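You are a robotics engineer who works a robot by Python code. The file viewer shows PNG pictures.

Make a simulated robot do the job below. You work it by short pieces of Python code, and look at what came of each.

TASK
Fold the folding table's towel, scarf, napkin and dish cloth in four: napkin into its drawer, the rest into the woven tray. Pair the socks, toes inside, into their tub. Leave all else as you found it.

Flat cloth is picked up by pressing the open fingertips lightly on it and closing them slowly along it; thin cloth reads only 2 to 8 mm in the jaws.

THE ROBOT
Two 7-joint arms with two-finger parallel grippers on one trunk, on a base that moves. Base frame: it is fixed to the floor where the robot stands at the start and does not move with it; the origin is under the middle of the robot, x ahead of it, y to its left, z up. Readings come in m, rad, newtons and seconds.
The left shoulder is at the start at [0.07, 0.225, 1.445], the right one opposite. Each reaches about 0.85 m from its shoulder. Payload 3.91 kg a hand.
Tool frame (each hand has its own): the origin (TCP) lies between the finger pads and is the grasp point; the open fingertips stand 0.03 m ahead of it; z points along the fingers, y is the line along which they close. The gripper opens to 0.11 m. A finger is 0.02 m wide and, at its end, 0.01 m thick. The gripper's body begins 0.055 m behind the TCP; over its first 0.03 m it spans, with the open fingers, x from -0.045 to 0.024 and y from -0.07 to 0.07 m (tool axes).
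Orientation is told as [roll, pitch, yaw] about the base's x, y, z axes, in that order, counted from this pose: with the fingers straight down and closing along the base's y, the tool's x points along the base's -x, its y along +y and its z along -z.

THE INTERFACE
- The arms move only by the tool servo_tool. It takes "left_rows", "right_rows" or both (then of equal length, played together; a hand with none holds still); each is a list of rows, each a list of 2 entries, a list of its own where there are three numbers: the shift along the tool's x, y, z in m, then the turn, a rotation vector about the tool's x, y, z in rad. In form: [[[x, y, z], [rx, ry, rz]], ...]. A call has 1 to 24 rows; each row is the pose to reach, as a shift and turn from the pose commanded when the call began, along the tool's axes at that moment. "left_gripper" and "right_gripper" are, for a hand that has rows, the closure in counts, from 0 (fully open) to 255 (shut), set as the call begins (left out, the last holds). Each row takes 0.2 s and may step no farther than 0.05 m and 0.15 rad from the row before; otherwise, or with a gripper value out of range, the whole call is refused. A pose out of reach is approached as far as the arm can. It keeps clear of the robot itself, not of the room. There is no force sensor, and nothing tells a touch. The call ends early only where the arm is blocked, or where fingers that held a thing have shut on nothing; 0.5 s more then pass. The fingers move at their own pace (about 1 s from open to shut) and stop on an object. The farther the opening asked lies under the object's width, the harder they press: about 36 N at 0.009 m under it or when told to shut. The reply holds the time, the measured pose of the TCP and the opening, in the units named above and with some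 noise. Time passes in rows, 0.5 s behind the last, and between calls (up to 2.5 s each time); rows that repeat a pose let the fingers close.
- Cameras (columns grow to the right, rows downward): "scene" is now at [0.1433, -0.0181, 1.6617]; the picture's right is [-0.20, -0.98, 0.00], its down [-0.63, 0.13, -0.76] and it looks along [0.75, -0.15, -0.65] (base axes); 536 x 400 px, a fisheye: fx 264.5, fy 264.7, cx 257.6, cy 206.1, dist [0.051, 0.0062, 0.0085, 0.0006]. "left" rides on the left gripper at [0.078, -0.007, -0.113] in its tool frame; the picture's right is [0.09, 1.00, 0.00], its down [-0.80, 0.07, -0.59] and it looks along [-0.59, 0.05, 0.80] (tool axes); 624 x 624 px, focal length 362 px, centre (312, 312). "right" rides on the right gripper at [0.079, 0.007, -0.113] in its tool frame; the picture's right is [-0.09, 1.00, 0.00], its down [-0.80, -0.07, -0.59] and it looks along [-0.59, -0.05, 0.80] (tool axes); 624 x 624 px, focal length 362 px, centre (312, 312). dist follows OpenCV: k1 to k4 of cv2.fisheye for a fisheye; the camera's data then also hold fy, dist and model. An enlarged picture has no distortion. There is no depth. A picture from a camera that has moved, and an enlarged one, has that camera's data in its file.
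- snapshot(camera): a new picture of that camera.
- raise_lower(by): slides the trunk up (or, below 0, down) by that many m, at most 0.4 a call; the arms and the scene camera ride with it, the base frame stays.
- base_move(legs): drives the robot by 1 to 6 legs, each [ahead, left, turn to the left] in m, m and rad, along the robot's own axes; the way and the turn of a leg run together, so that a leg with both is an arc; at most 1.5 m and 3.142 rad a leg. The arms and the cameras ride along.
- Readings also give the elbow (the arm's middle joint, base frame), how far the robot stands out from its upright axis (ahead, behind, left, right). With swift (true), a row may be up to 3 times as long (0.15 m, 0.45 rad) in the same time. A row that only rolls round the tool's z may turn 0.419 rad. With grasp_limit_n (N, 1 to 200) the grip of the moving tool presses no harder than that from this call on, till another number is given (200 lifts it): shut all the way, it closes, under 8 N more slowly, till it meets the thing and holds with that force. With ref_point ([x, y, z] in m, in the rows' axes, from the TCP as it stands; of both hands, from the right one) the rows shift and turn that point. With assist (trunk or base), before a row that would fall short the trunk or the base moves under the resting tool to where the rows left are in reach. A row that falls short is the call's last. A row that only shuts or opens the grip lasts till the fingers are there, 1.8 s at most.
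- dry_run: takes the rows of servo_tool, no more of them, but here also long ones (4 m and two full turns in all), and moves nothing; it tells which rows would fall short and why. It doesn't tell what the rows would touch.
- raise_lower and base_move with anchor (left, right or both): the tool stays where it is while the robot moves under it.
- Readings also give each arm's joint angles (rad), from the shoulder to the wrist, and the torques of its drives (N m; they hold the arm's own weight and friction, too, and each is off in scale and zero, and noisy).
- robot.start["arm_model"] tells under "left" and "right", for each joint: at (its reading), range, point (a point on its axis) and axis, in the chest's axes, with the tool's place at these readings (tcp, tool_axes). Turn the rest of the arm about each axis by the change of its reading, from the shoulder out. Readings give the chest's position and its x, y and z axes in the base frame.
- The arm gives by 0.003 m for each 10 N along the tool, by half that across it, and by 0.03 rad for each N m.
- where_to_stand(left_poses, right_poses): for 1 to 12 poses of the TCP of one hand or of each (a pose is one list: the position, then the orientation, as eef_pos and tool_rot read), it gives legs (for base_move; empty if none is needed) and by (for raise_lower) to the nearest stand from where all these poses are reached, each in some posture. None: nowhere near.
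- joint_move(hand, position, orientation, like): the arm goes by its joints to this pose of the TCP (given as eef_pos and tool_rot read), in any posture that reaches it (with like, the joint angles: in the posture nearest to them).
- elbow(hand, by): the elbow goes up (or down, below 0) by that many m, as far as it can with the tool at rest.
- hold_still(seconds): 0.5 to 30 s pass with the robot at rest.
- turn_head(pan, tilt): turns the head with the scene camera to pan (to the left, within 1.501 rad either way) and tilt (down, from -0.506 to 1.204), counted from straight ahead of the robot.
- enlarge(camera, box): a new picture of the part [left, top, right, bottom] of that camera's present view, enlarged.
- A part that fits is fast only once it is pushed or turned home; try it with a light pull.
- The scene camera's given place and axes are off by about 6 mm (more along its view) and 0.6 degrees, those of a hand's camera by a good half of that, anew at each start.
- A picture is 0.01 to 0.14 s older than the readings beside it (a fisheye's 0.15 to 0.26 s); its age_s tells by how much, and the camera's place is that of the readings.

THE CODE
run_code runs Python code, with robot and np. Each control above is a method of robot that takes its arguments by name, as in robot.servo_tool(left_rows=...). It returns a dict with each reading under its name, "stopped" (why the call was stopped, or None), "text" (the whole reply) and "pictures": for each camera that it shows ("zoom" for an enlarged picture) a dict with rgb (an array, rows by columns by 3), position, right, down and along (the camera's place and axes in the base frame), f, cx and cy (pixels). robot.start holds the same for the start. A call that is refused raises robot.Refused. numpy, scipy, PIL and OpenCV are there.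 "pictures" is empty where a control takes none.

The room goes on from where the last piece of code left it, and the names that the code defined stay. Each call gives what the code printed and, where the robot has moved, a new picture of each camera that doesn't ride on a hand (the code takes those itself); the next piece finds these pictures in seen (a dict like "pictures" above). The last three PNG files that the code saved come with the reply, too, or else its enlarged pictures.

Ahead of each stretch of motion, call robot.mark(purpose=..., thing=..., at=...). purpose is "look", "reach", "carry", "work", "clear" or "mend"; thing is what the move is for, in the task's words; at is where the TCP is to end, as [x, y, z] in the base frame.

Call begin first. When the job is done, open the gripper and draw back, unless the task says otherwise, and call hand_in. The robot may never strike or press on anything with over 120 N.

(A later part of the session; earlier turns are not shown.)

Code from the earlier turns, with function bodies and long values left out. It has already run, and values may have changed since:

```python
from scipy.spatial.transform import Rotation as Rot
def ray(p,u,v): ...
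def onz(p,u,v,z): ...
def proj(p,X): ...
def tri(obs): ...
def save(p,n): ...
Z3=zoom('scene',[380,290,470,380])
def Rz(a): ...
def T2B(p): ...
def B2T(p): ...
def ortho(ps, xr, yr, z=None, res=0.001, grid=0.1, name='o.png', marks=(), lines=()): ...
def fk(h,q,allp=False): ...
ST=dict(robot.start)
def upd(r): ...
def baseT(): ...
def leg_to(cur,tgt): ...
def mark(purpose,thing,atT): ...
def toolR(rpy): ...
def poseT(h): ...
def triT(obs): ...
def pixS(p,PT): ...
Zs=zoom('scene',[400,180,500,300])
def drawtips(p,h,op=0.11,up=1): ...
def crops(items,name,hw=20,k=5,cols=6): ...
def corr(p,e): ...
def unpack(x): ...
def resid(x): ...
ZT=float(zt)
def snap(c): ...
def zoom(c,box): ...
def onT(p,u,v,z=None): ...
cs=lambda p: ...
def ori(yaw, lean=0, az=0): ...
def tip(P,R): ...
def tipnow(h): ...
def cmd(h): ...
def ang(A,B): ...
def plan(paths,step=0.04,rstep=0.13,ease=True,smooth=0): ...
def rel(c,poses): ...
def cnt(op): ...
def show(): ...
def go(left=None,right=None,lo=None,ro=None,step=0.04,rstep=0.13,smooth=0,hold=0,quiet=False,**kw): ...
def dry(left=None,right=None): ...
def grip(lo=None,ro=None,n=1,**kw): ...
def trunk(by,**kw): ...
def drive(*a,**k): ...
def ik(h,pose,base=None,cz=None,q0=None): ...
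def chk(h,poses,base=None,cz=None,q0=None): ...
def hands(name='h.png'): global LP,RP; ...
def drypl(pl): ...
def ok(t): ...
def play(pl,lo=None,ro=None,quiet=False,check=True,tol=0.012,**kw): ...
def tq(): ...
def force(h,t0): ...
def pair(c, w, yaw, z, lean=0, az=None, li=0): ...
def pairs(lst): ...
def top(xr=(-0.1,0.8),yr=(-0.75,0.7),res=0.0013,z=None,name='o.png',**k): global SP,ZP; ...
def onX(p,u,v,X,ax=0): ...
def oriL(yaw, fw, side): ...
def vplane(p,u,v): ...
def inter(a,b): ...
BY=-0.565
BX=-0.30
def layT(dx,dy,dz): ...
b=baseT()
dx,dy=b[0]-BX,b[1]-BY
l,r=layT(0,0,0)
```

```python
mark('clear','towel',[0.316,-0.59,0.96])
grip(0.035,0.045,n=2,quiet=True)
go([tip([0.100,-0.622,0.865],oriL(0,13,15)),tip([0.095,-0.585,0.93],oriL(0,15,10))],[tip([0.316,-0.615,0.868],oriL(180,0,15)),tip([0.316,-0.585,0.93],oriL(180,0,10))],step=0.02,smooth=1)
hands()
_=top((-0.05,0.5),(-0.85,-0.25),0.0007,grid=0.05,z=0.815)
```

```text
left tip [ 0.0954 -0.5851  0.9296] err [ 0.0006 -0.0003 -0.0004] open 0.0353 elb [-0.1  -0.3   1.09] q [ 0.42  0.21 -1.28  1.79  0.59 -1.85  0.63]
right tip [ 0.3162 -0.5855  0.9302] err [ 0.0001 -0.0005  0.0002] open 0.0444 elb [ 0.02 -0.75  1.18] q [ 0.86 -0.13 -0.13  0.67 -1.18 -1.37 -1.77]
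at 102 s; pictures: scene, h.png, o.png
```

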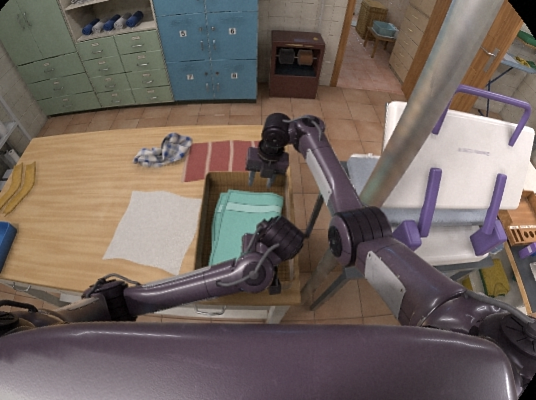

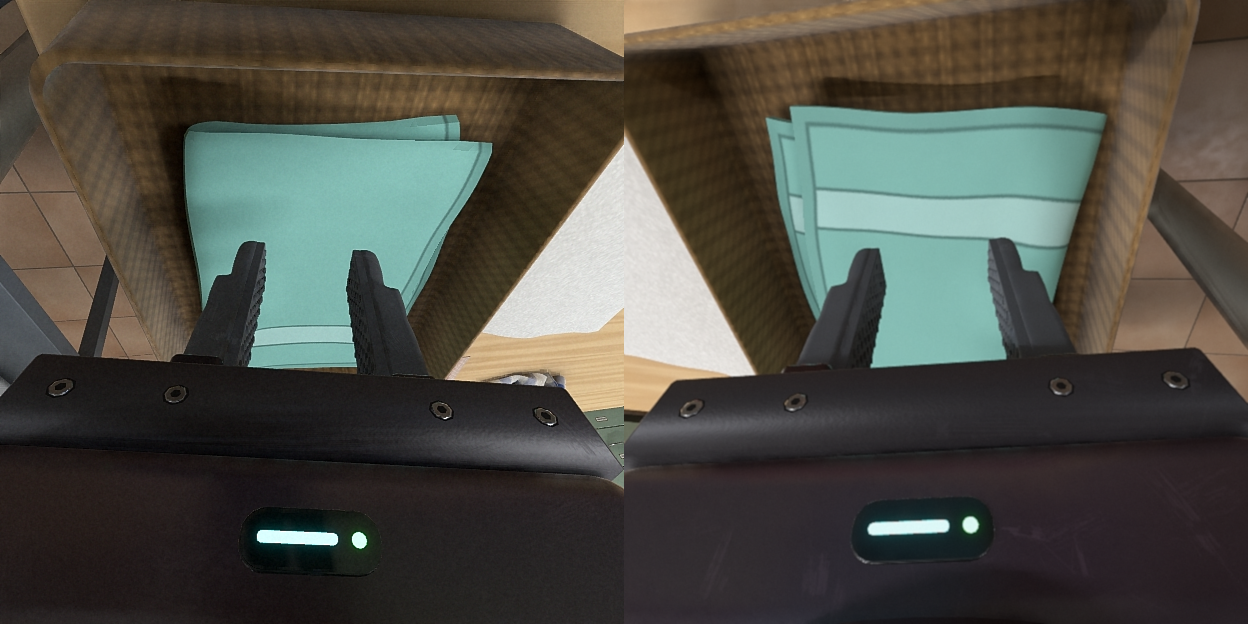

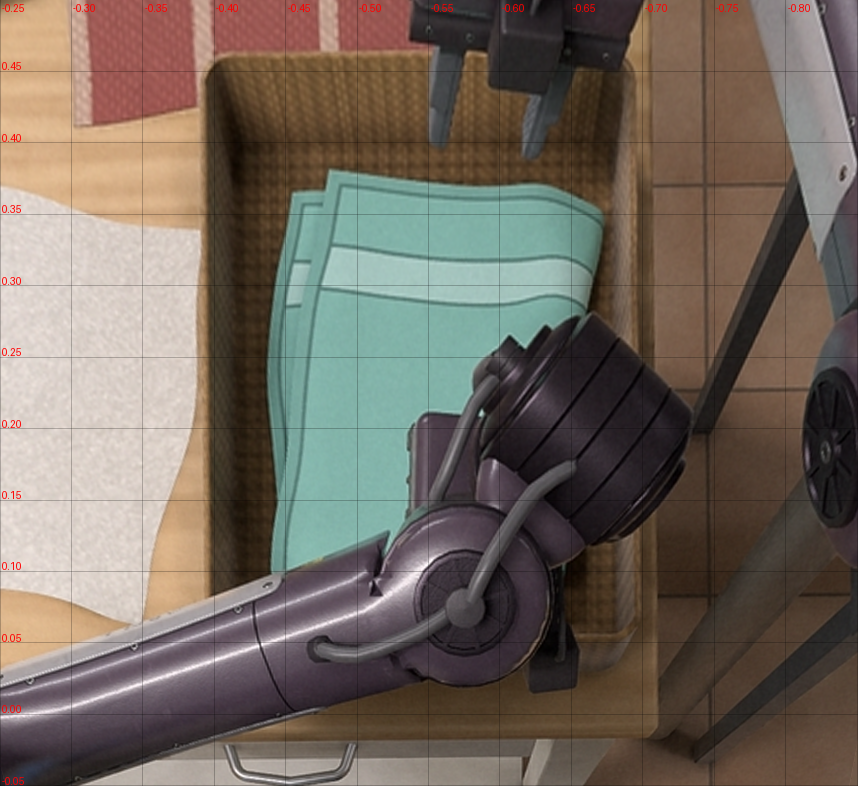

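```python
_=top((0.0,0.45),(-0.45,0.0),0.0006,grid=0.05,z=0.802)
Zn=ZP
Zc=zoom('scene',[125,120,205,180]);save(Zc,'z.png')
Zh=zoom('scene',[175,285,255,330]);save(Zh,'h.png')
Zred=zoom('scene',[175,125,290,195])
print('handle',triT([(cs(Z3),120,103),(cs(Zs),42,459)]),triT([(cs(Z3),215,131),(cs(Zs),132,457)]),triT([(cs(Z3),170,142),(cs(Zs),90,485)]))
```

```text
handle (array([-0.0016, -0.3826,  0.7008]), array([0.001, 0.001])) (array([-0.0011, -0.4817,  0.7037]), array([0., 0.])) (array([-0.0271, -0.4338,  0.692 ]), array([0.0025, 0.0025]))
at 102 s; pictures: o.png, z.png, h.png
```

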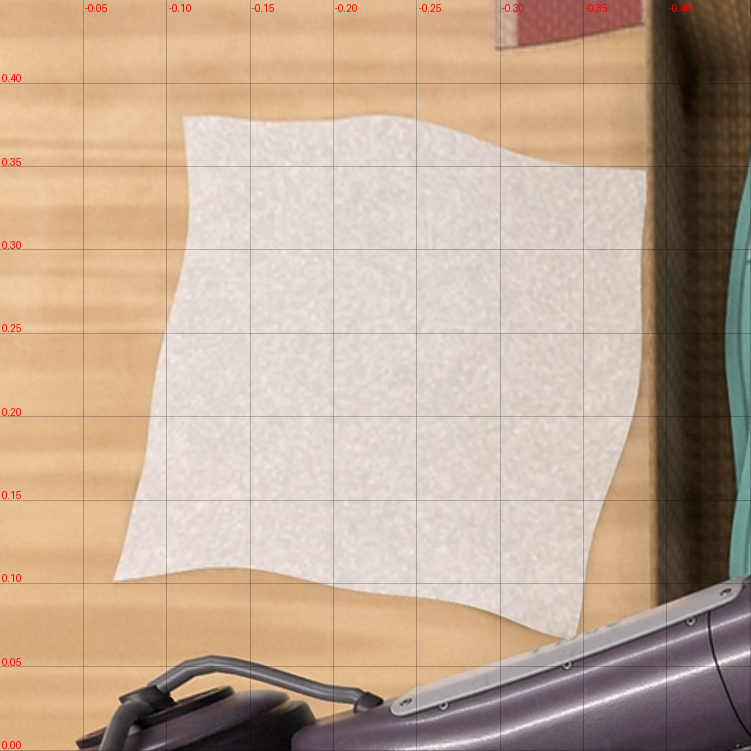

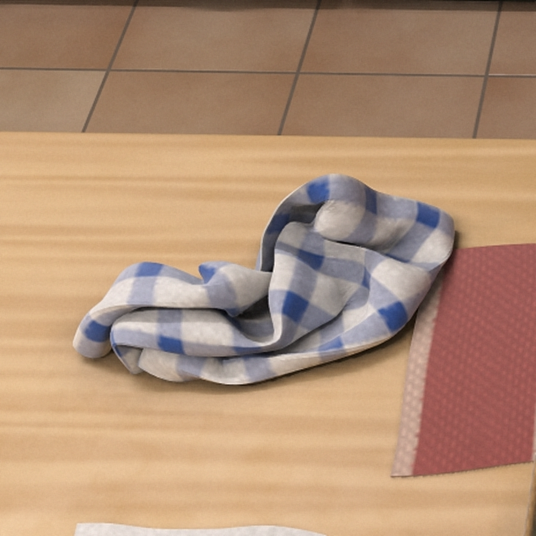

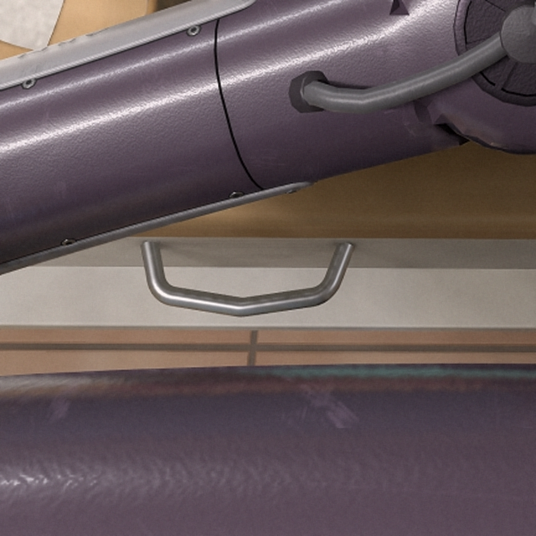

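```python
NL_=np.array([0.238,-0.120]);NR_=np.array([0.2085,-0.358])
mark('reach','napkin',[*NL_,0.83])
drive([-0.41,-0.27,0])
z=0.955
go([tip([0.10,-0.17,0.95],ori(-45,15)),tip([*NL_,z],ori(-97))],[tip([0.215,-0.36,0.95],ori(135,5)),tip([*NR_,z],ori(83))],lo=0.06,ro=0.06,smooth=1)
trunk(-0.12);show();hands()
_=ortho([LP],(0.13,0.35),(-0.2,0.0),z=ZT+0.002,res=0.0005,grid=0.05,name='o.png',marks=[NL_])
_=ortho([RP],(0.1,0.32),(-0.45,-0.25),z=ZT+0.002,res=0.0005,grid=0.05,name='o2.png',marks=[NR_])
```

```text
legs [[-0.114  0.301 -0.013]] base [-0.404  -0.2747 -0.0005]
left tip [ 0.2368 -0.1185  0.9548] err [-0.0011  0.0017 -0.0002] open 0.0602 elb [-0.12 -0.07  1.16] q [ 0.77 -0.08  0.01  0.91 -0.52 -1.69 -1.14]
right tip [ 0.2083 -0.357   0.9557] err [-0.0003  0.0012  0.0007] open 0.0595 elb [-0.14 -0.45  1.14] q [ 0.68 -0.16 -0.06  1.02 -0.58 -1.74 -0.72]
chest z 1.2423
left tip [ 0.2367 -0.1189  0.8359] err [0. 0. 0.] open 0.0602 elb [-0.12 -0.07  1.04] q [ 0.76 -0.08  0.01  0.91 -0.49 -1.69 -1.16]
right tip [ 0.2082 -0.3568  0.8358] err [0. 0. 0.] open 0.0595 elb [-0.14 -0.45  1.02] q [ 0.68 -0.16 -0.07  1.02 -0.56 -1.73 -0.74]
at 111 s; pictures: scene, h.png, o.png, o2.png
```

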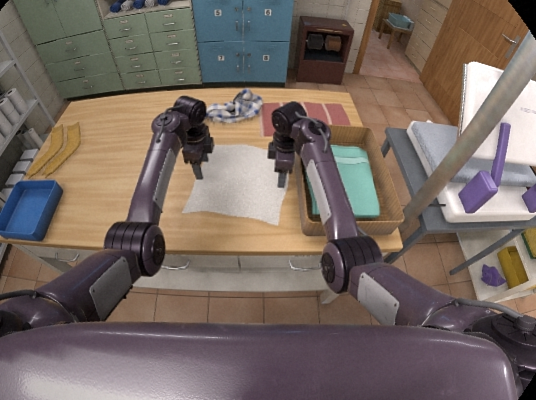

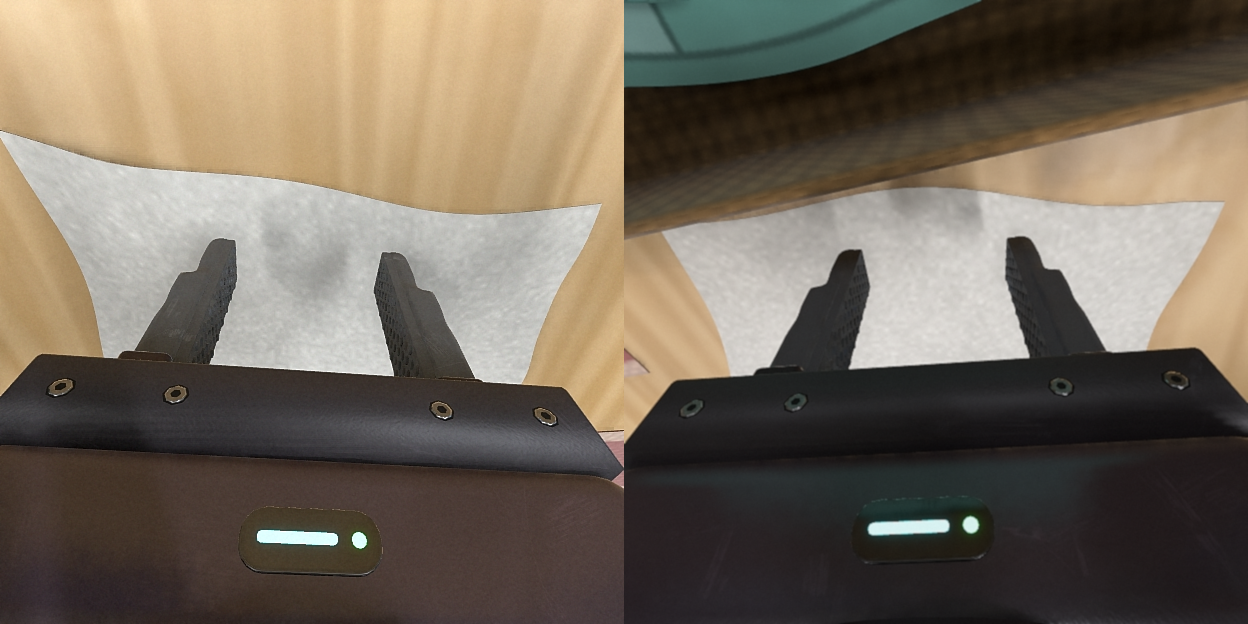

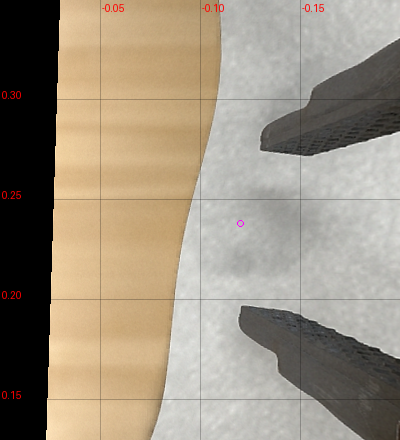

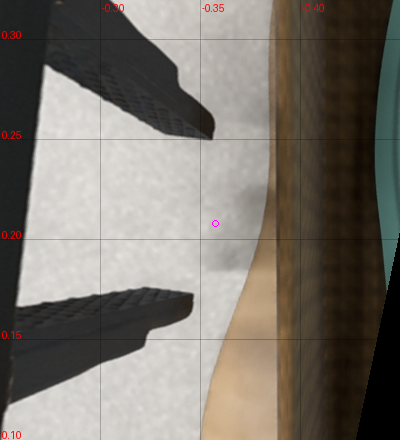

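```python
t0=tq()
go(tip([*NL_,0.7998],ori(-97)),tip([*NR_,0.7998],ori(83)),step=0.012)
print(force('left',t0),force('right',t0))
mark('work','napkin',[*NL_,0.83])
t=ST['time'];grip(0,0,grasp_limit_n=7.8);print(ST['time']-t)
grip(0,0,grasp_limit_n=20);print(ST['time']-t)
hands()
```

```text
left tip [ 0.2379 -0.1197  0.8017] err [-0.0002  0.0003  0.0019] open 0.0602 elb [-0.12 -0.06  1.04] q [ 0.77 -0.05 -0.06  0.8  -0.46 -1.57 -1.16]
right tip [ 0.2083 -0.3585  0.8014] err [-0.0003 -0.0005  0.0016] open 0.0595 elb [-0.13 -0.46  1.02] q [ 0.68 -0.13 -0.11  0.93 -0.54 -1.62 -0.74]
[-0.1 -0.2  4.4] [-0.4  0.1  3.6]
left tip [ 0.2386 -0.1199  0.8016] err [ 0.0003 -0.      0.0018] open 0.0024 elb [-0.12 -0.06  1.04] q [ 0.77 -0.05 -0.06  0.81 -0.47 -1.57 -1.16]
right tip [ 0.209  -0.3579  0.8013] err [ 0.0005 -0.0001  0.0015] open 0.0024 elb [-0.13 -0.46  1.02] q [ 0.69 -0.13 -0.1   0.92 -0.54 -1.62 -0.74]
5.200000000000003
left tip [ 0.2386 -0.12    0.8016] err [ 0.0004 -0.0001  0.0018] open 0.0024 elb [-0.12 -0.06  1.04] q [ 0.77 -0.05 -0.06  0.81 -0.47 -1.57 -1.16]
right tip [ 0.2088 -0.3578  0.8014] err [ 0.0002 -0.      0.0016] open 0.0024 elb [-0.13 -0.46  1.02] q [ 0.68 -0.13 -0.11  0.93 -0.54 -1.62 -0.74]
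5.8999999999999915
at 118 s; pictures: scene, h.png
```

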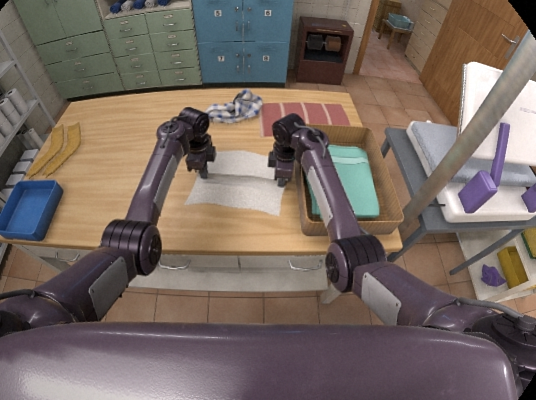

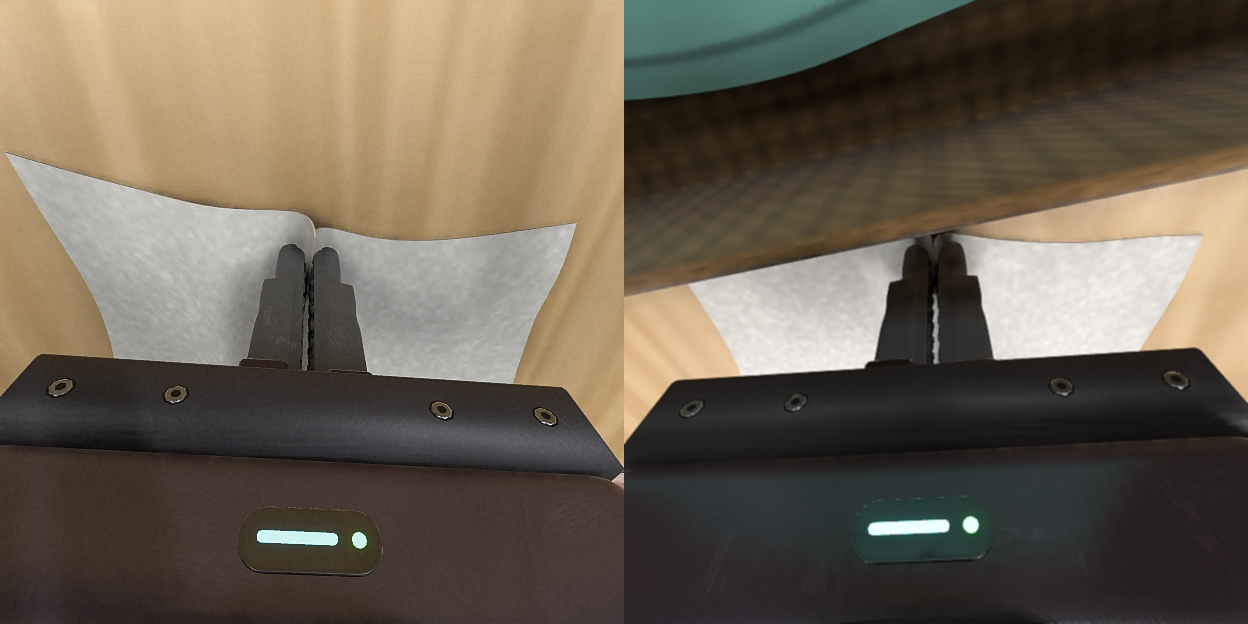

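```python
W=float(np.linalg.norm(NL_-NR_))
trunk(0.115)
def laypath(cfree,yaw,L,W,z0,zend=0.808,lean=(20,38),drag=0.015):
    d=np.array([np.cos(np.radians(yaw)),np.sin(np.radians(yaw))]); c=np.array(cfree); zb=zend-0.006
    return [(c+d*(0.025+drag),W,yaw,z0,lean[0]),(c+d*drag*0.3,W,yaw,zb+L-0.008,lean[0]+3),(c-d*L*0.5,W,yaw,zb+L*0.52,0.5*(lean[0]+lean[1])),(c-d*(L-0.012),W,yaw,zend+0.014,lean[1]),(c-d*L,W,yaw,zend,lean[1])]
LAY=[((0.225,-0.24),W,-15,0.94,8)]+laypath((0.205,-0.255),-48,0.115,W,0.935)
l,r=pairs(LAY);print(drypl(plan({'left':l,'right':r},step=0.02,smooth=1)))
hands();Z=zoom('scene',[160,110,320,240]);save(Z,'z.png')
```

```text
chest z 1.3572
right hand would fall short: row 18 (row 18: the arm would meet the robot's body; short by 0.009 m and 0.0 rad; another posture of the arm reaches the last pose; with assist the robot looks for a place from which the rows are in reach)
at 121 s; pictures: scene, h.png, z.png
```

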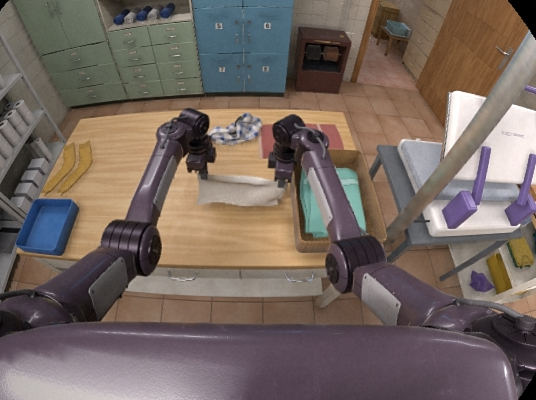

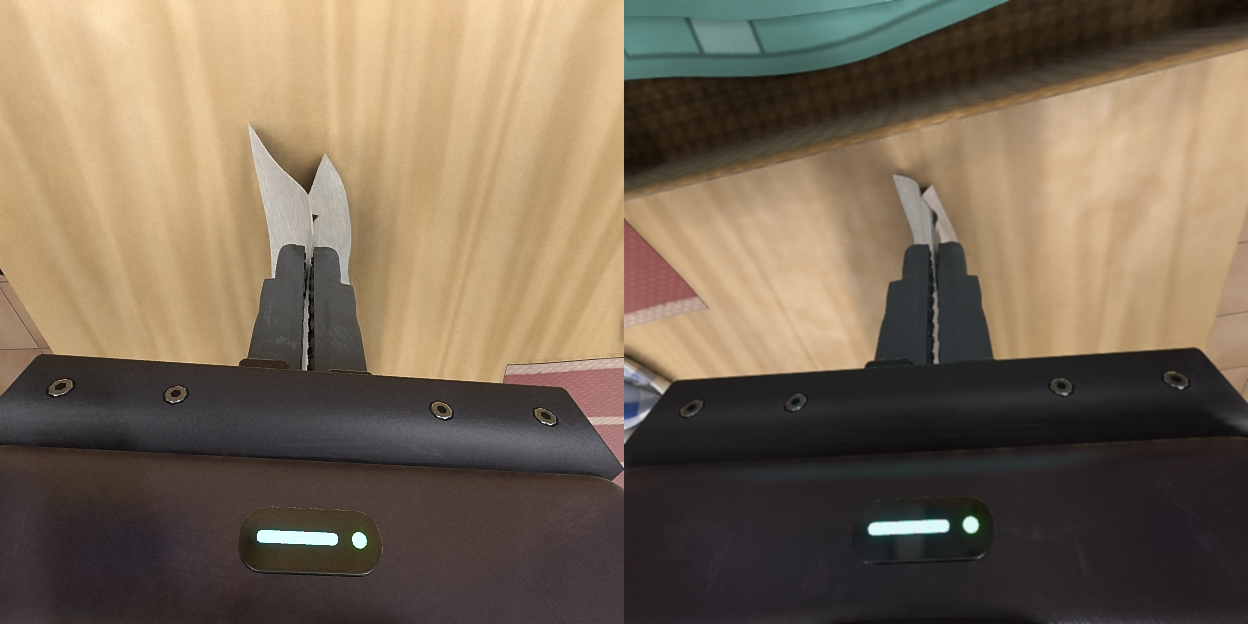

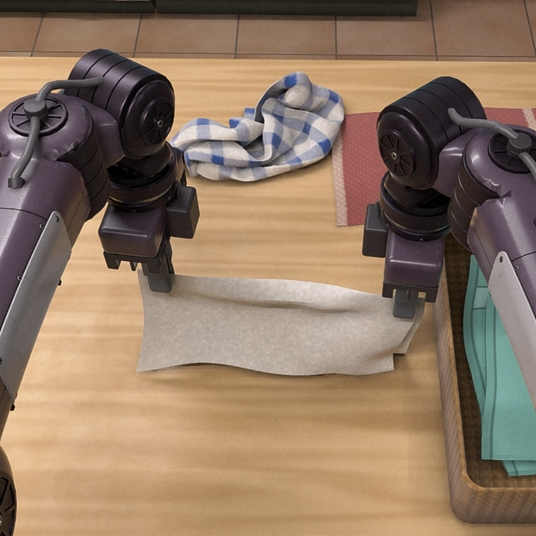

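```python
W2=W+0.003;YW=-45
LAY=[((0.225,-0.24),W2,-15,0.942,8)]+laypath((0.212,-0.262),YW,0.115,W2,0.937,lean=(20,36))
l,r=pairs(LAY)
mark('work','napkin',l[-1][0])
go(l,r,step=0.016,smooth=1)
hands();_=top((-0.02,0.42),(-0.45,0.0),0.0006,grid=0.05,z=0.803)
```

```text
left tip [ 0.2146 -0.0944  0.8091] err [-0.0018  0.0004  0.0011] open 0.0024 elb [-0.2   0.01  1.09] q [ 0.41  0.18 -0.    0.93 -0.82 -0.66 -1.66]
right tip [ 0.0435 -0.2658  0.8095] err [-0.0013  0.0007  0.0015] open 0.0024 elb [-0.19 -0.48  1.1 ] q [ 0.51  0.01 -1.49  1.15  0.61 -1.57 -0.02]
at 127 s; pictures: scene, h.png, o.png
```

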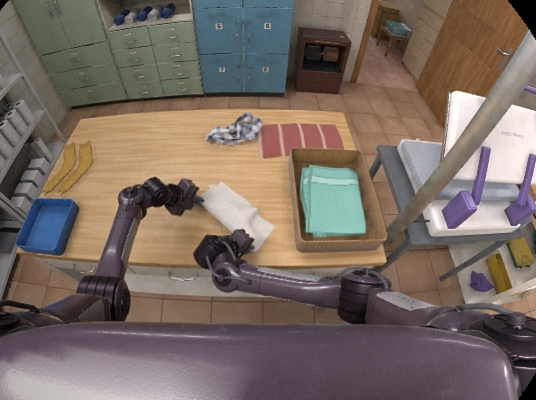

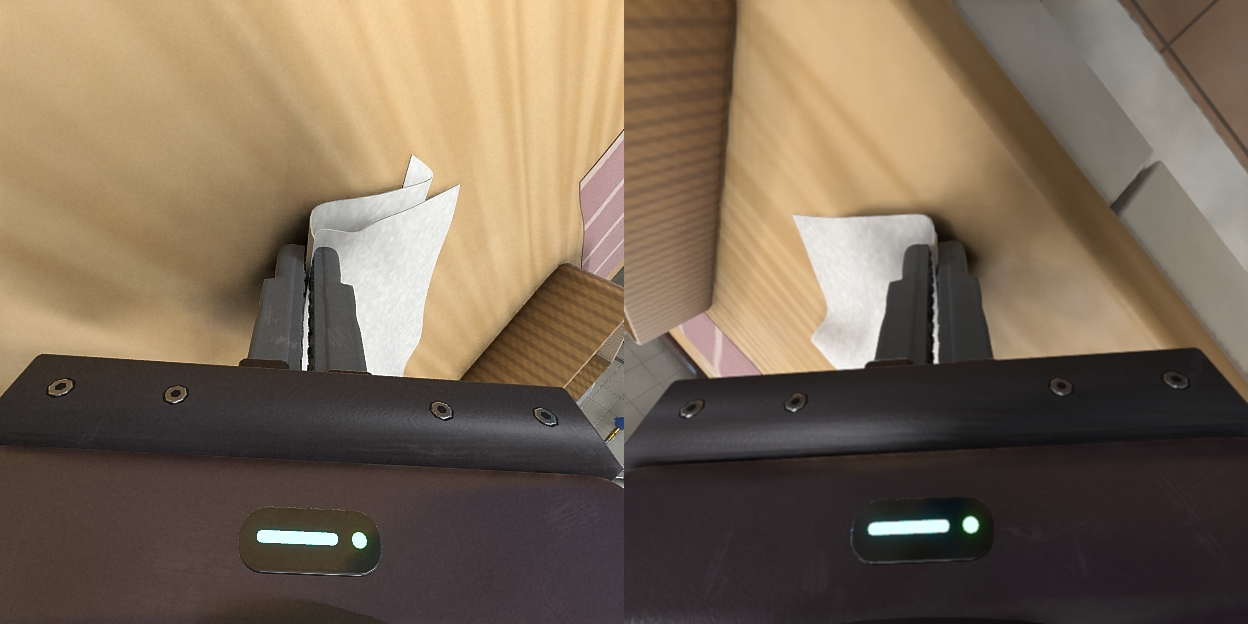

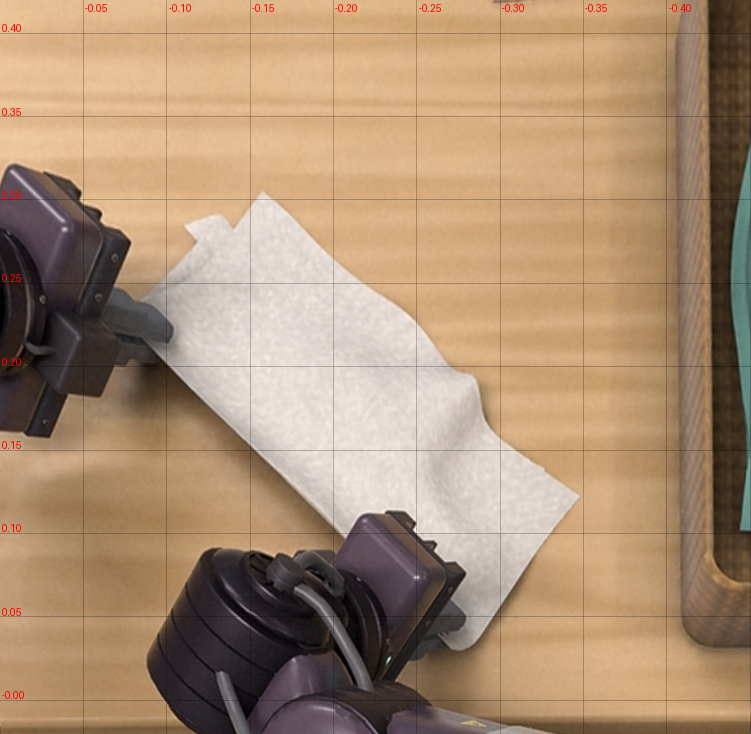

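```python
def laypath(cend,yaw,L,W,zs=0.801,zend=0.808,lean=(20,36),sweep=0.05):
    d=np.array([np.cos(np.radians(yaw)),np.sin(np.radians(yaw))]); c=np.array(cend); S=L+sweep
    prof=[(S,L+0.013),(S-0.045,L-0.002),(S-0.09,L-0.017),((S-0.09)*0.55,L*0.58),(0.012,zend-zs+0.022),(0,zend-zs)]
    return [(c+d*s,W,yaw,zs+h,lean[0]+(lean[1]-lean[0])*(1-s/S)) for s,h in prof]
dd=np.array([np.cos(np.radians(YW)),np.sin(np.radians(YW))]);cend=np.array([0.212,-0.262])-dd*0.115
LAY=[(cend+dd*0.06,W2,YW,0.875,30),(cend+dd*0.14,W2,YW,0.94,22)]+laypath(cend,YW,0.117,W2,sweep=0.055)
l,r=pairs(LAY)
mark('mend','napkin',l[-1][0])
go(l,r,step=0.018,smooth=1)
hands();_=top((-0.02,0.42),(-0.45,0.0),0.0006,grid=0.05,z=0.803)
```

```text
left tip [ 0.2158 -0.0949  0.8078] err [-0.0007 -0.0001 -0.0002] open 0.0024 elb [-0.19  0.05  1.11] q [ 0.47  0.34 -0.33  0.92 -0.81 -0.45 -1.38]
right tip [ 0.0443 -0.2661  0.8083] err [-0.0003  0.0004  0.0004] open 0.0024 elb [-0.21 -0.44  1.09] q [ 0.45 -0.12 -1.44  0.99  1.11 -1.48 -0.52]
at 135 s; pictures: scene, h.png, o.png
```

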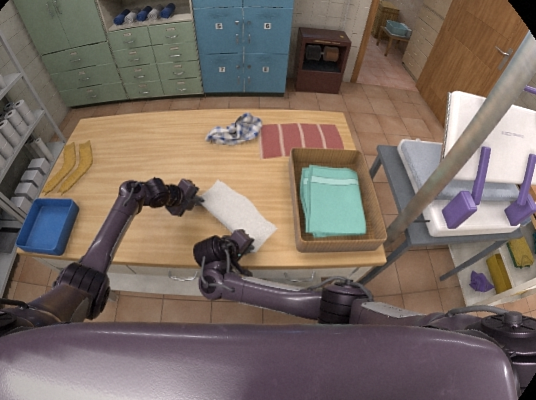

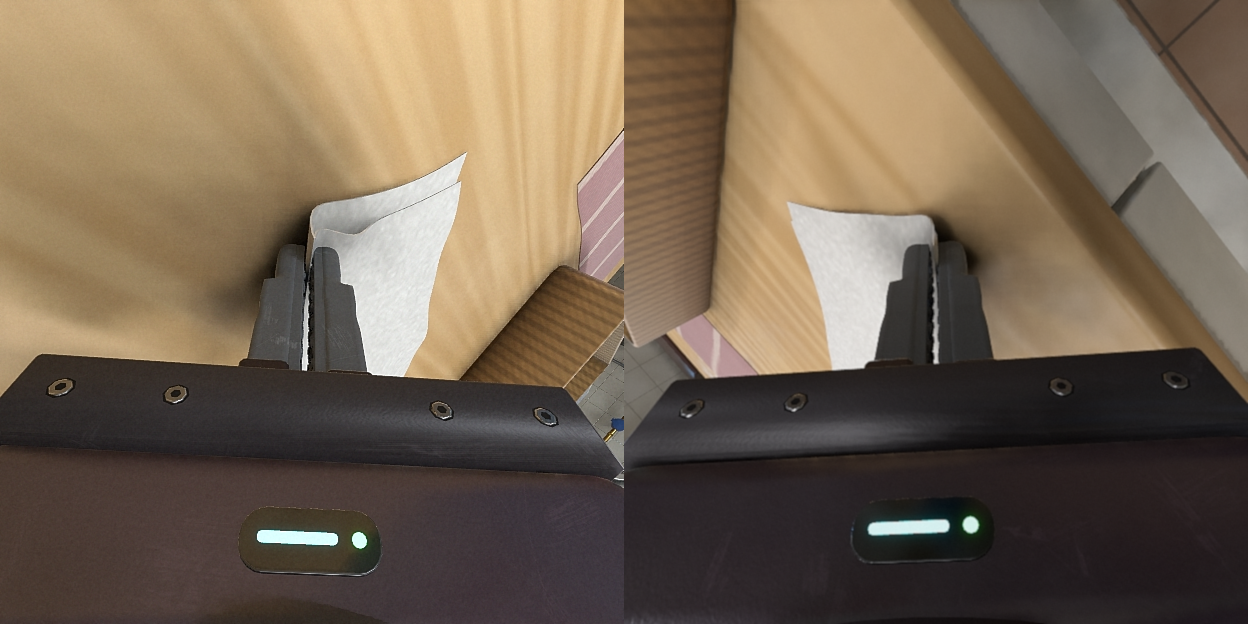

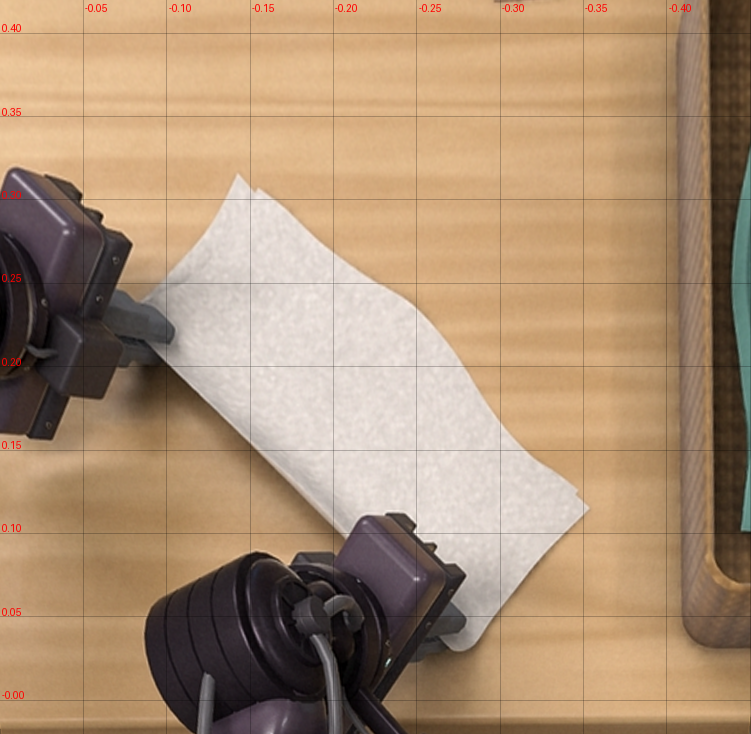

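```python
mark('clear','napkin',[0.03,-0.25,0.9])
l,r=pairs([(cend-dd*0.002,W2,YW,0.8135,34)])
go(l,r,lo=0.02,ro=0.02,hold=1,quiet=True)
l,r=pairs([(cend-dd*0.035,W2,YW,0.822,26),(cend-dd*0.04,W2,YW,0.88,18)])
r[-1]=tip([0.0,-0.30,0.885],ori(50,25,-20))
go(l,r,step=0.018,smooth=1)
hands();_=top((-0.02,0.42),(-0.45,0.0),0.0006,grid=0.05,z=0.803)
uv=pixS(SP,[-0.02,-0.432,0.70]);Zh2=zoom('scene',[uv[0]-35,uv[1]-35,uv[0]+35,uv[1]+35]);save(Zh2,'z.png')
```

```text
left tip [ 0.1874 -0.0669  0.8819] err [-0.0008 -0.0004  0.002 ] open 0.0204 elb [-0.17  0.06  1.13] q [ 0.57  0.36 -0.28  1.1  -1.26 -0.89 -0.98]
right tip [-0.0012 -0.3     0.8861] err [-0.0012 -0.0002  0.0011] open 0.0204 elb [-0.21 -0.57  1.09] q [ 0.45  0.3  -1.47  1.74  1.24 -1.62 -0.68]
at 138 s; pictures: scene, h.png, o.png, z.png
```

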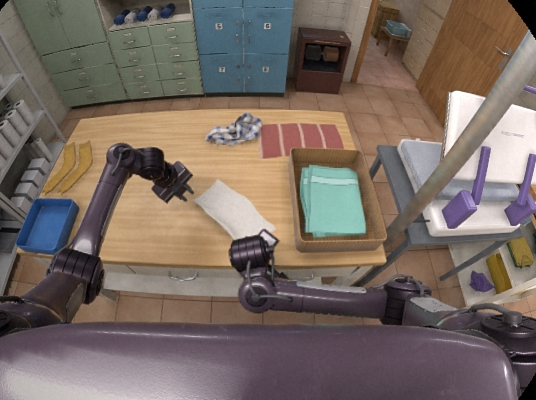

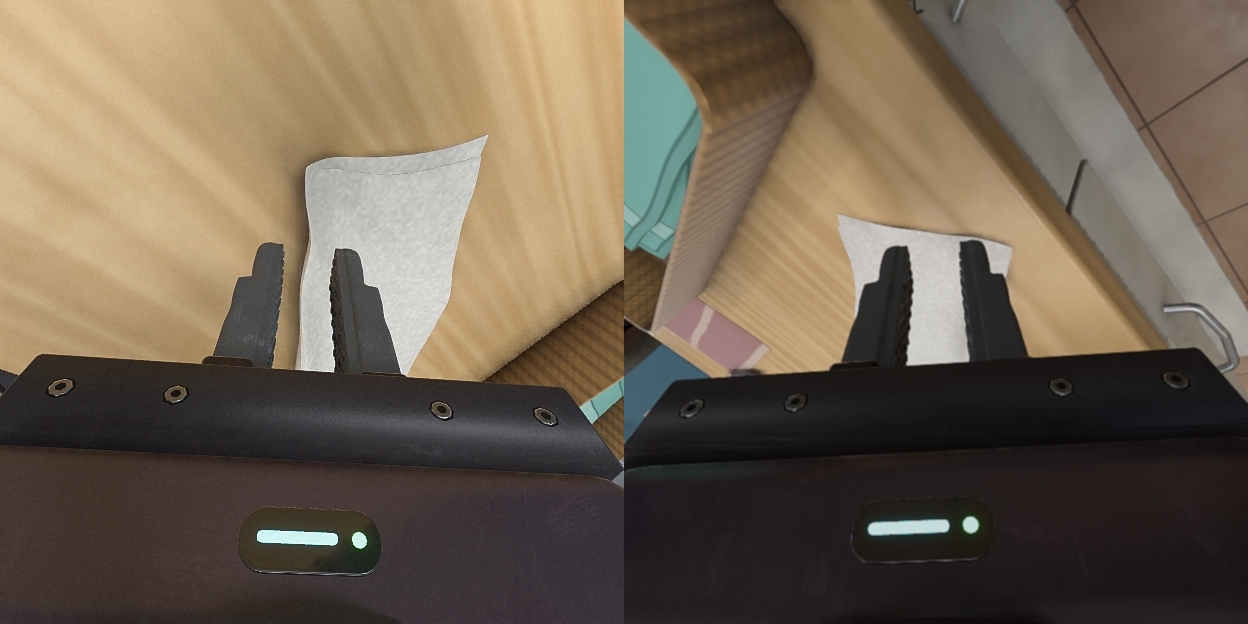

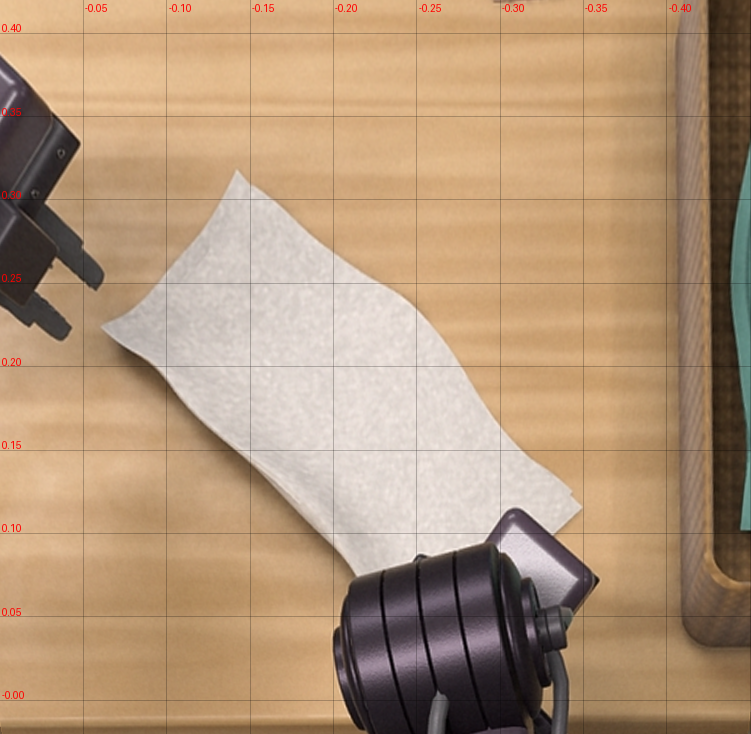

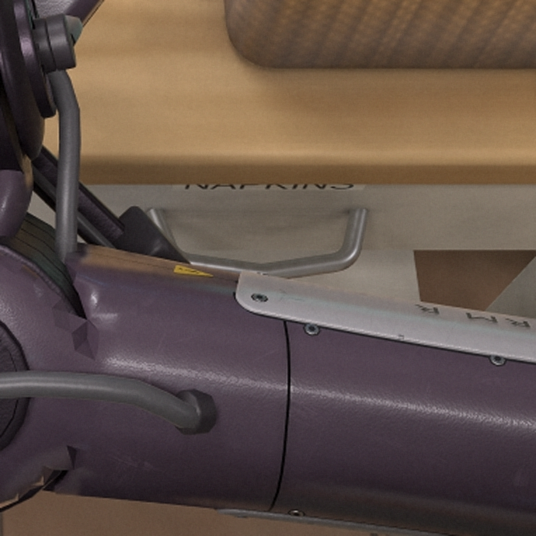

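```python
print('L foot',triT([(cs(Z3),120,103),(Zh,149,245),(Zh2,152,210)]))
print('R foot',triT([(cs(Z3),215,131),(Zh,347,246),(Zh2,360,211)]))
print('mid',triT([(cs(Z3),168,141),(Zh,241,307),(Zh2,268,272)]))
HB=np.array([-0.033,-0.432,0.70])
def oriH(pitch,yaw=0): return Rz(np.radians(yaw))@ori(0,90-pitch,0)@Rot.from_rotvec([0,0,-np.pi/2]).as_matrix()
print(oriH(25))
for pit,yw in((25,0),(35,0),(25,15),(35,15)):
    R=oriH(pit,yw);g=HB+R[:,2]*0.014
    P=[tip([-0.07,-0.37,0.86],ori(75,40,0)),tip(g+[-0.075,0,0.05],R),tip(g-R[:,2]*0.04,R),tip(g,R),tip(g+[-0.12,0,0],R),tip(g+[-0.24,0,0],R)]
    pl=plan({'right':P});print(pit,yw,len(pl['right']),drypl(pl))
```

```text
L foot (array([-0.0002, -0.384 ,  0.6997]), array([0.0002, 0.0007, 0.0009]))
R foot (array([ 0.0009, -0.4843,  0.6998]), array([0.0008, 0.0008, 0.0001]))
mid (array([-0.0281, -0.4347,  0.6962]), array([0.0022, 0.0012, 0.003 ]))
[[-0.     -0.4226  0.9063]
 [-1.      0.      0.    ]
 [-0.     -0.9063 -0.4226]]
25 0 18 every row is in reach
35 0 17 every row is in reach
25 15 19 every row is in reach
35 15 18 every row is in reach
at 138 s; pictures: scene
```

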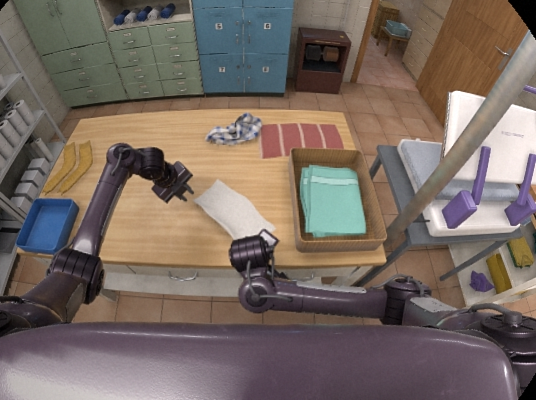

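```python
HB=np.array([-0.029,-0.434,0.699]);RH=oriH(28,0);g=HB+RH[:,2]*0.012
mark('reach','napkin drawer',g-RH[:,2]*0.03)
go(right=[tip([-0.075,-0.37,0.86],ori(75,40,0)),tip(g+[-0.075,0,0.05],RH),tip(g-RH[:,2]*0.04,RH)],ro=0.034,smooth=1)
RP=snap('right');save(RP,'h.png');print(pixS(RP,HB),pixS(RP,[0,-0.384,0.70]),pixS(RP,[0,-0.484,0.70]))
_=top((-0.02,0.42),(-0.45,0.0),0.0006,grid=0.05,z=0.803)
```

```text
left tip [ 0.1875 -0.0674  0.8817] err [-0.0007 -0.0009  0.0018] open 0.0204 elb [-0.17  0.06  1.13] q [ 0.58  0.36 -0.28  1.1  -1.25 -0.89 -0.98]
right tip [-0.0545 -0.4348  0.7137] err [-0.0008 -0.0008  0.0015] open 0.0343 elb [-0.32 -0.61  1.08] q [ 0.06  0.45 -1.63  1.09  1.17 -0.34 -0.55]
[312.2341 237.2635] [296.9827 293.4781] [273.5758 122.8103]
at 141 s; pictures: scene, h.png, o.png
```

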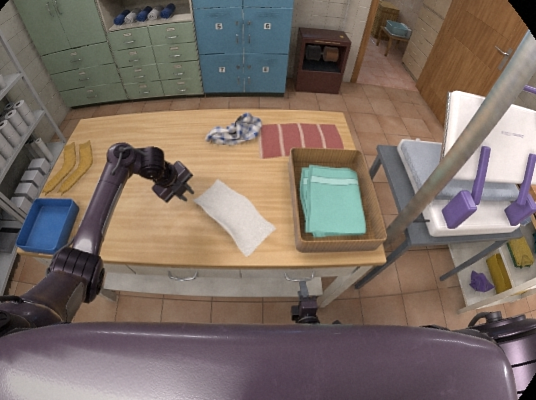

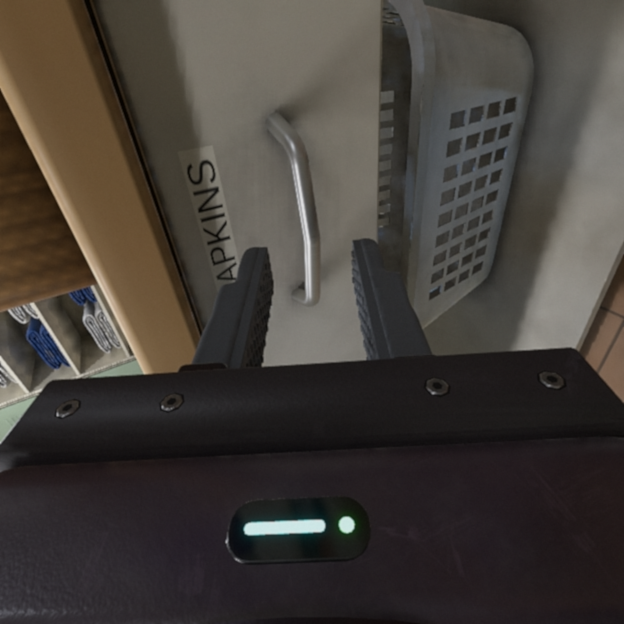

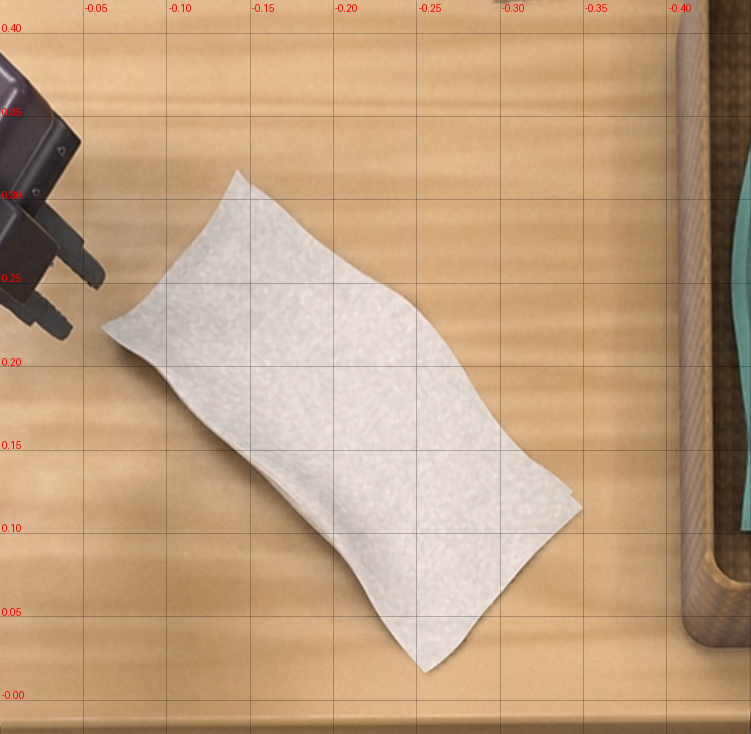

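```python
go(right=tip(g,RH),step=0.015,quiet=True)
t0=tq()
mark('work','napkin drawer',g+[-0.23,0,0]-RH[:,2]*0.03)
grip(ro=0,grasp_limit_n=40)
assert ST['right_opening']>0.004
go(right=tip(g+[-0.10,0,0],RH),step=0.02);print(force('right',t0))
RP=snap('right');save(RP,'h.png')
```

```text
left tip [ 0.1874 -0.0671  0.8817] err [-0.0008 -0.0006  0.0018] open 0.0204 elb [-0.17  0.06  1.13] q [ 0.58  0.36 -0.28  1.1  -1.25 -0.88 -0.98]
right tip [-0.0191 -0.4348  0.6955] err [-0.0008 -0.0008  0.002 ] open 0.0094 elb [-0.31 -0.59  1.07] q [ 0.11  0.38 -1.59  0.95  1.07 -0.31 -0.48]
left tip [ 0.1876 -0.0672  0.8816] err [-0.0006 -0.0007  0.0017] open 0.0204 elb [-0.17  0.06  1.13] q [ 0.57  0.36 -0.28  1.1  -1.25 -0.89 -0.98]
right tip [-0.1142 -0.4357  0.6956] err [ 0.0041 -0.0017  0.0019] open 0.0094 elb [-0.35 -0.59  1.07] q [-0.04  0.38 -1.66  0.95  1.27 -0.28 -0.51]
[14.1 -1.4 -2.1]
at 145 s; pictures: scene, h.png
```

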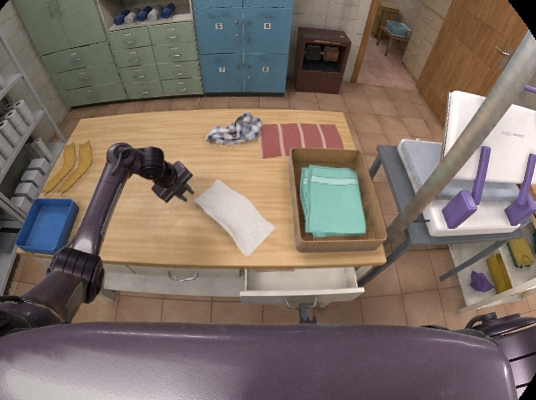

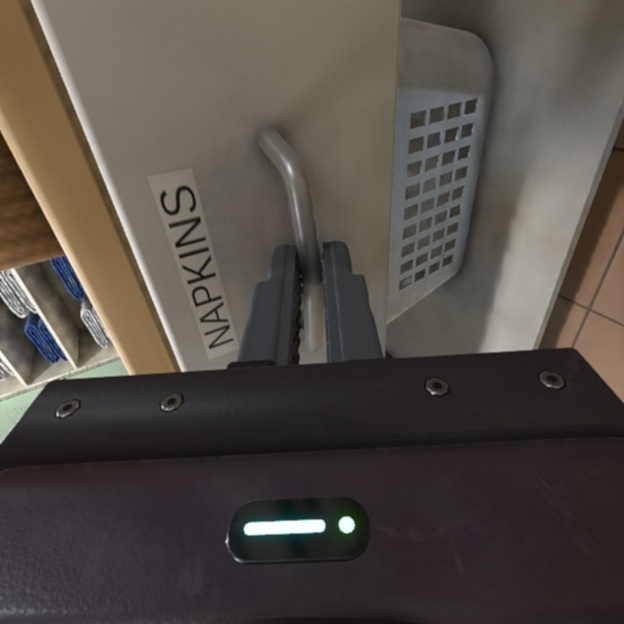

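```python
go(right=tip(g+[-0.225,0,0],RH),step=0.025);print(force('right',t0))
Z=zoom('scene',[220,230,400,350]);save(Z,'z.png')
RP=snap('right');save(RP,'h.png')
```

```text
left tip [ 0.1876 -0.0674  0.8816] err [-0.0006 -0.001   0.0017] open 0.0204 elb [-0.17  0.06  1.13] q [ 0.58  0.36 -0.28  1.1  -1.25 -0.88 -0.98]
right tip [-0.2391 -0.437   0.6954] err [ 0.0041 -0.0029  0.0017] open 0.0094 elb [-0.44 -0.56  1.08] q [-0.36  0.27 -1.42  0.81  1.37  0.04 -0.55]
[22.1 -4.8 -6.6]
at 146 s; pictures: scene, z.png, h.png
```

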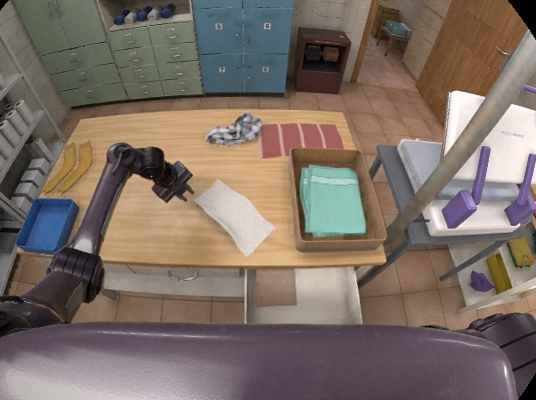

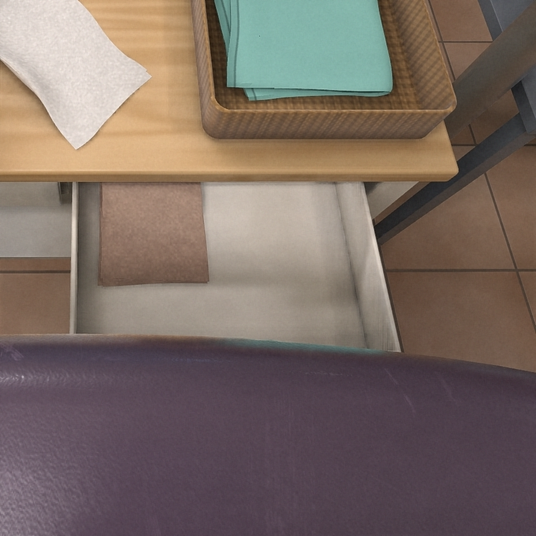

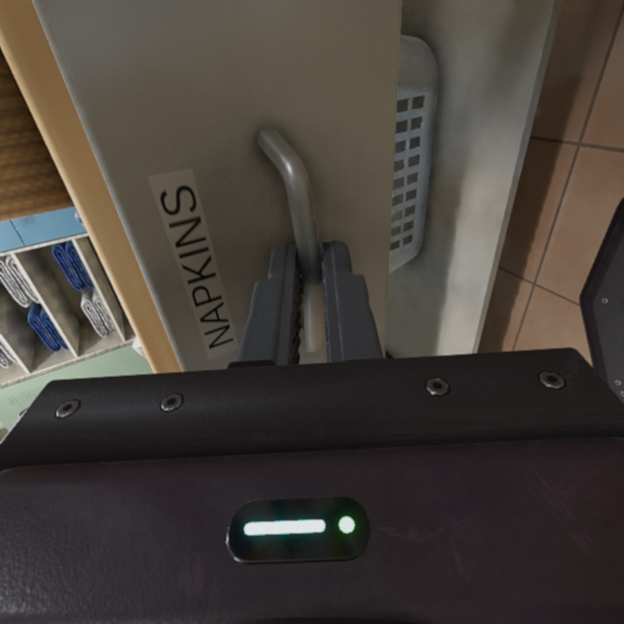

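```python
Zd=Z
print('cam',B2T(Zd['position']))
for z in(0.74,0.75,0.76): print(z,'left rim',onT(Zd,73,250,z),'right rim',onT(Zd,378,250,z))
for z in(0.645,0.655,0.665): print(z,'floor R edge',onT(Zd,354,290,z),'brown',onT(Zd,99,286,z),onT(Zd,209,282,z),onT(Zd,202,184,z))
print('front top/bottom',[onX(RP,u,v,-0.221) for u,v in[(45,0),(120,200),(180,355),(400,20),(388,330)]])
print('table edge',onT(Zd,250,172,0.80),onT(Zd,250,182,0.765))
for n,P in dict(a=(0.3175,-0.143),b=(0.222,-0.062),c=(0.017,-0.255),d=(0.115,-0.349)).items(): print(n,P)
```

```text
cam [-0.2838 -0.2786  1.5612]
0.74 left rim [-0.0854 -0.2533  0.74  ] right rim [-0.083  -0.6194  0.74  ]
0.75 left rim [-0.0878 -0.2536  0.75  ] right rim [-0.0854 -0.6153  0.75  ]
0.76 left rim [-0.0902 -0.2539  0.76  ] right rim [-0.0879 -0.6111  0.76  ]
0.645 floor R edge [-0.1105 -0.6164  0.645 ] brown [-0.1075 -0.2853  0.645 ] [-0.1018 -0.4285  0.645 ] [ 0.0291 -0.4293  0.645 ]
0.655 floor R edge [-0.1124 -0.6128  0.655 ] brown [-0.1095 -0.2852  0.655 ] [-0.1038 -0.4269  0.655 ] [ 0.0257 -0.4277  0.655 ]
0.665 floor R edge [-0.1143 -0.6091  0.665 ] brown [-0.1114 -0.2852  0.665 ] [-0.1058 -0.4252  0.665 ] [ 0.0223 -0.4261  0.665 ]
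front top/bottom [array([-0.221, -0.531,  0.758]), array([-0.221 , -0.4761,  0.7592]), array([-0.221 , -0.4006,  0.7602]), array([-0.221 , -0.5203,  0.6374]), array([-0.221 , -0.3599,  0.6353])]
table edge [-0.0088 -0.4619  0.8   ] [-0.0089 -0.4688  0.765 ]
a (0.3175, -0.143)
b (0.222, -0.062)
c (0.017, -0.255)
d (0.115, -0.349)
at 146 s; pictures: none, as the robot has not moved
```

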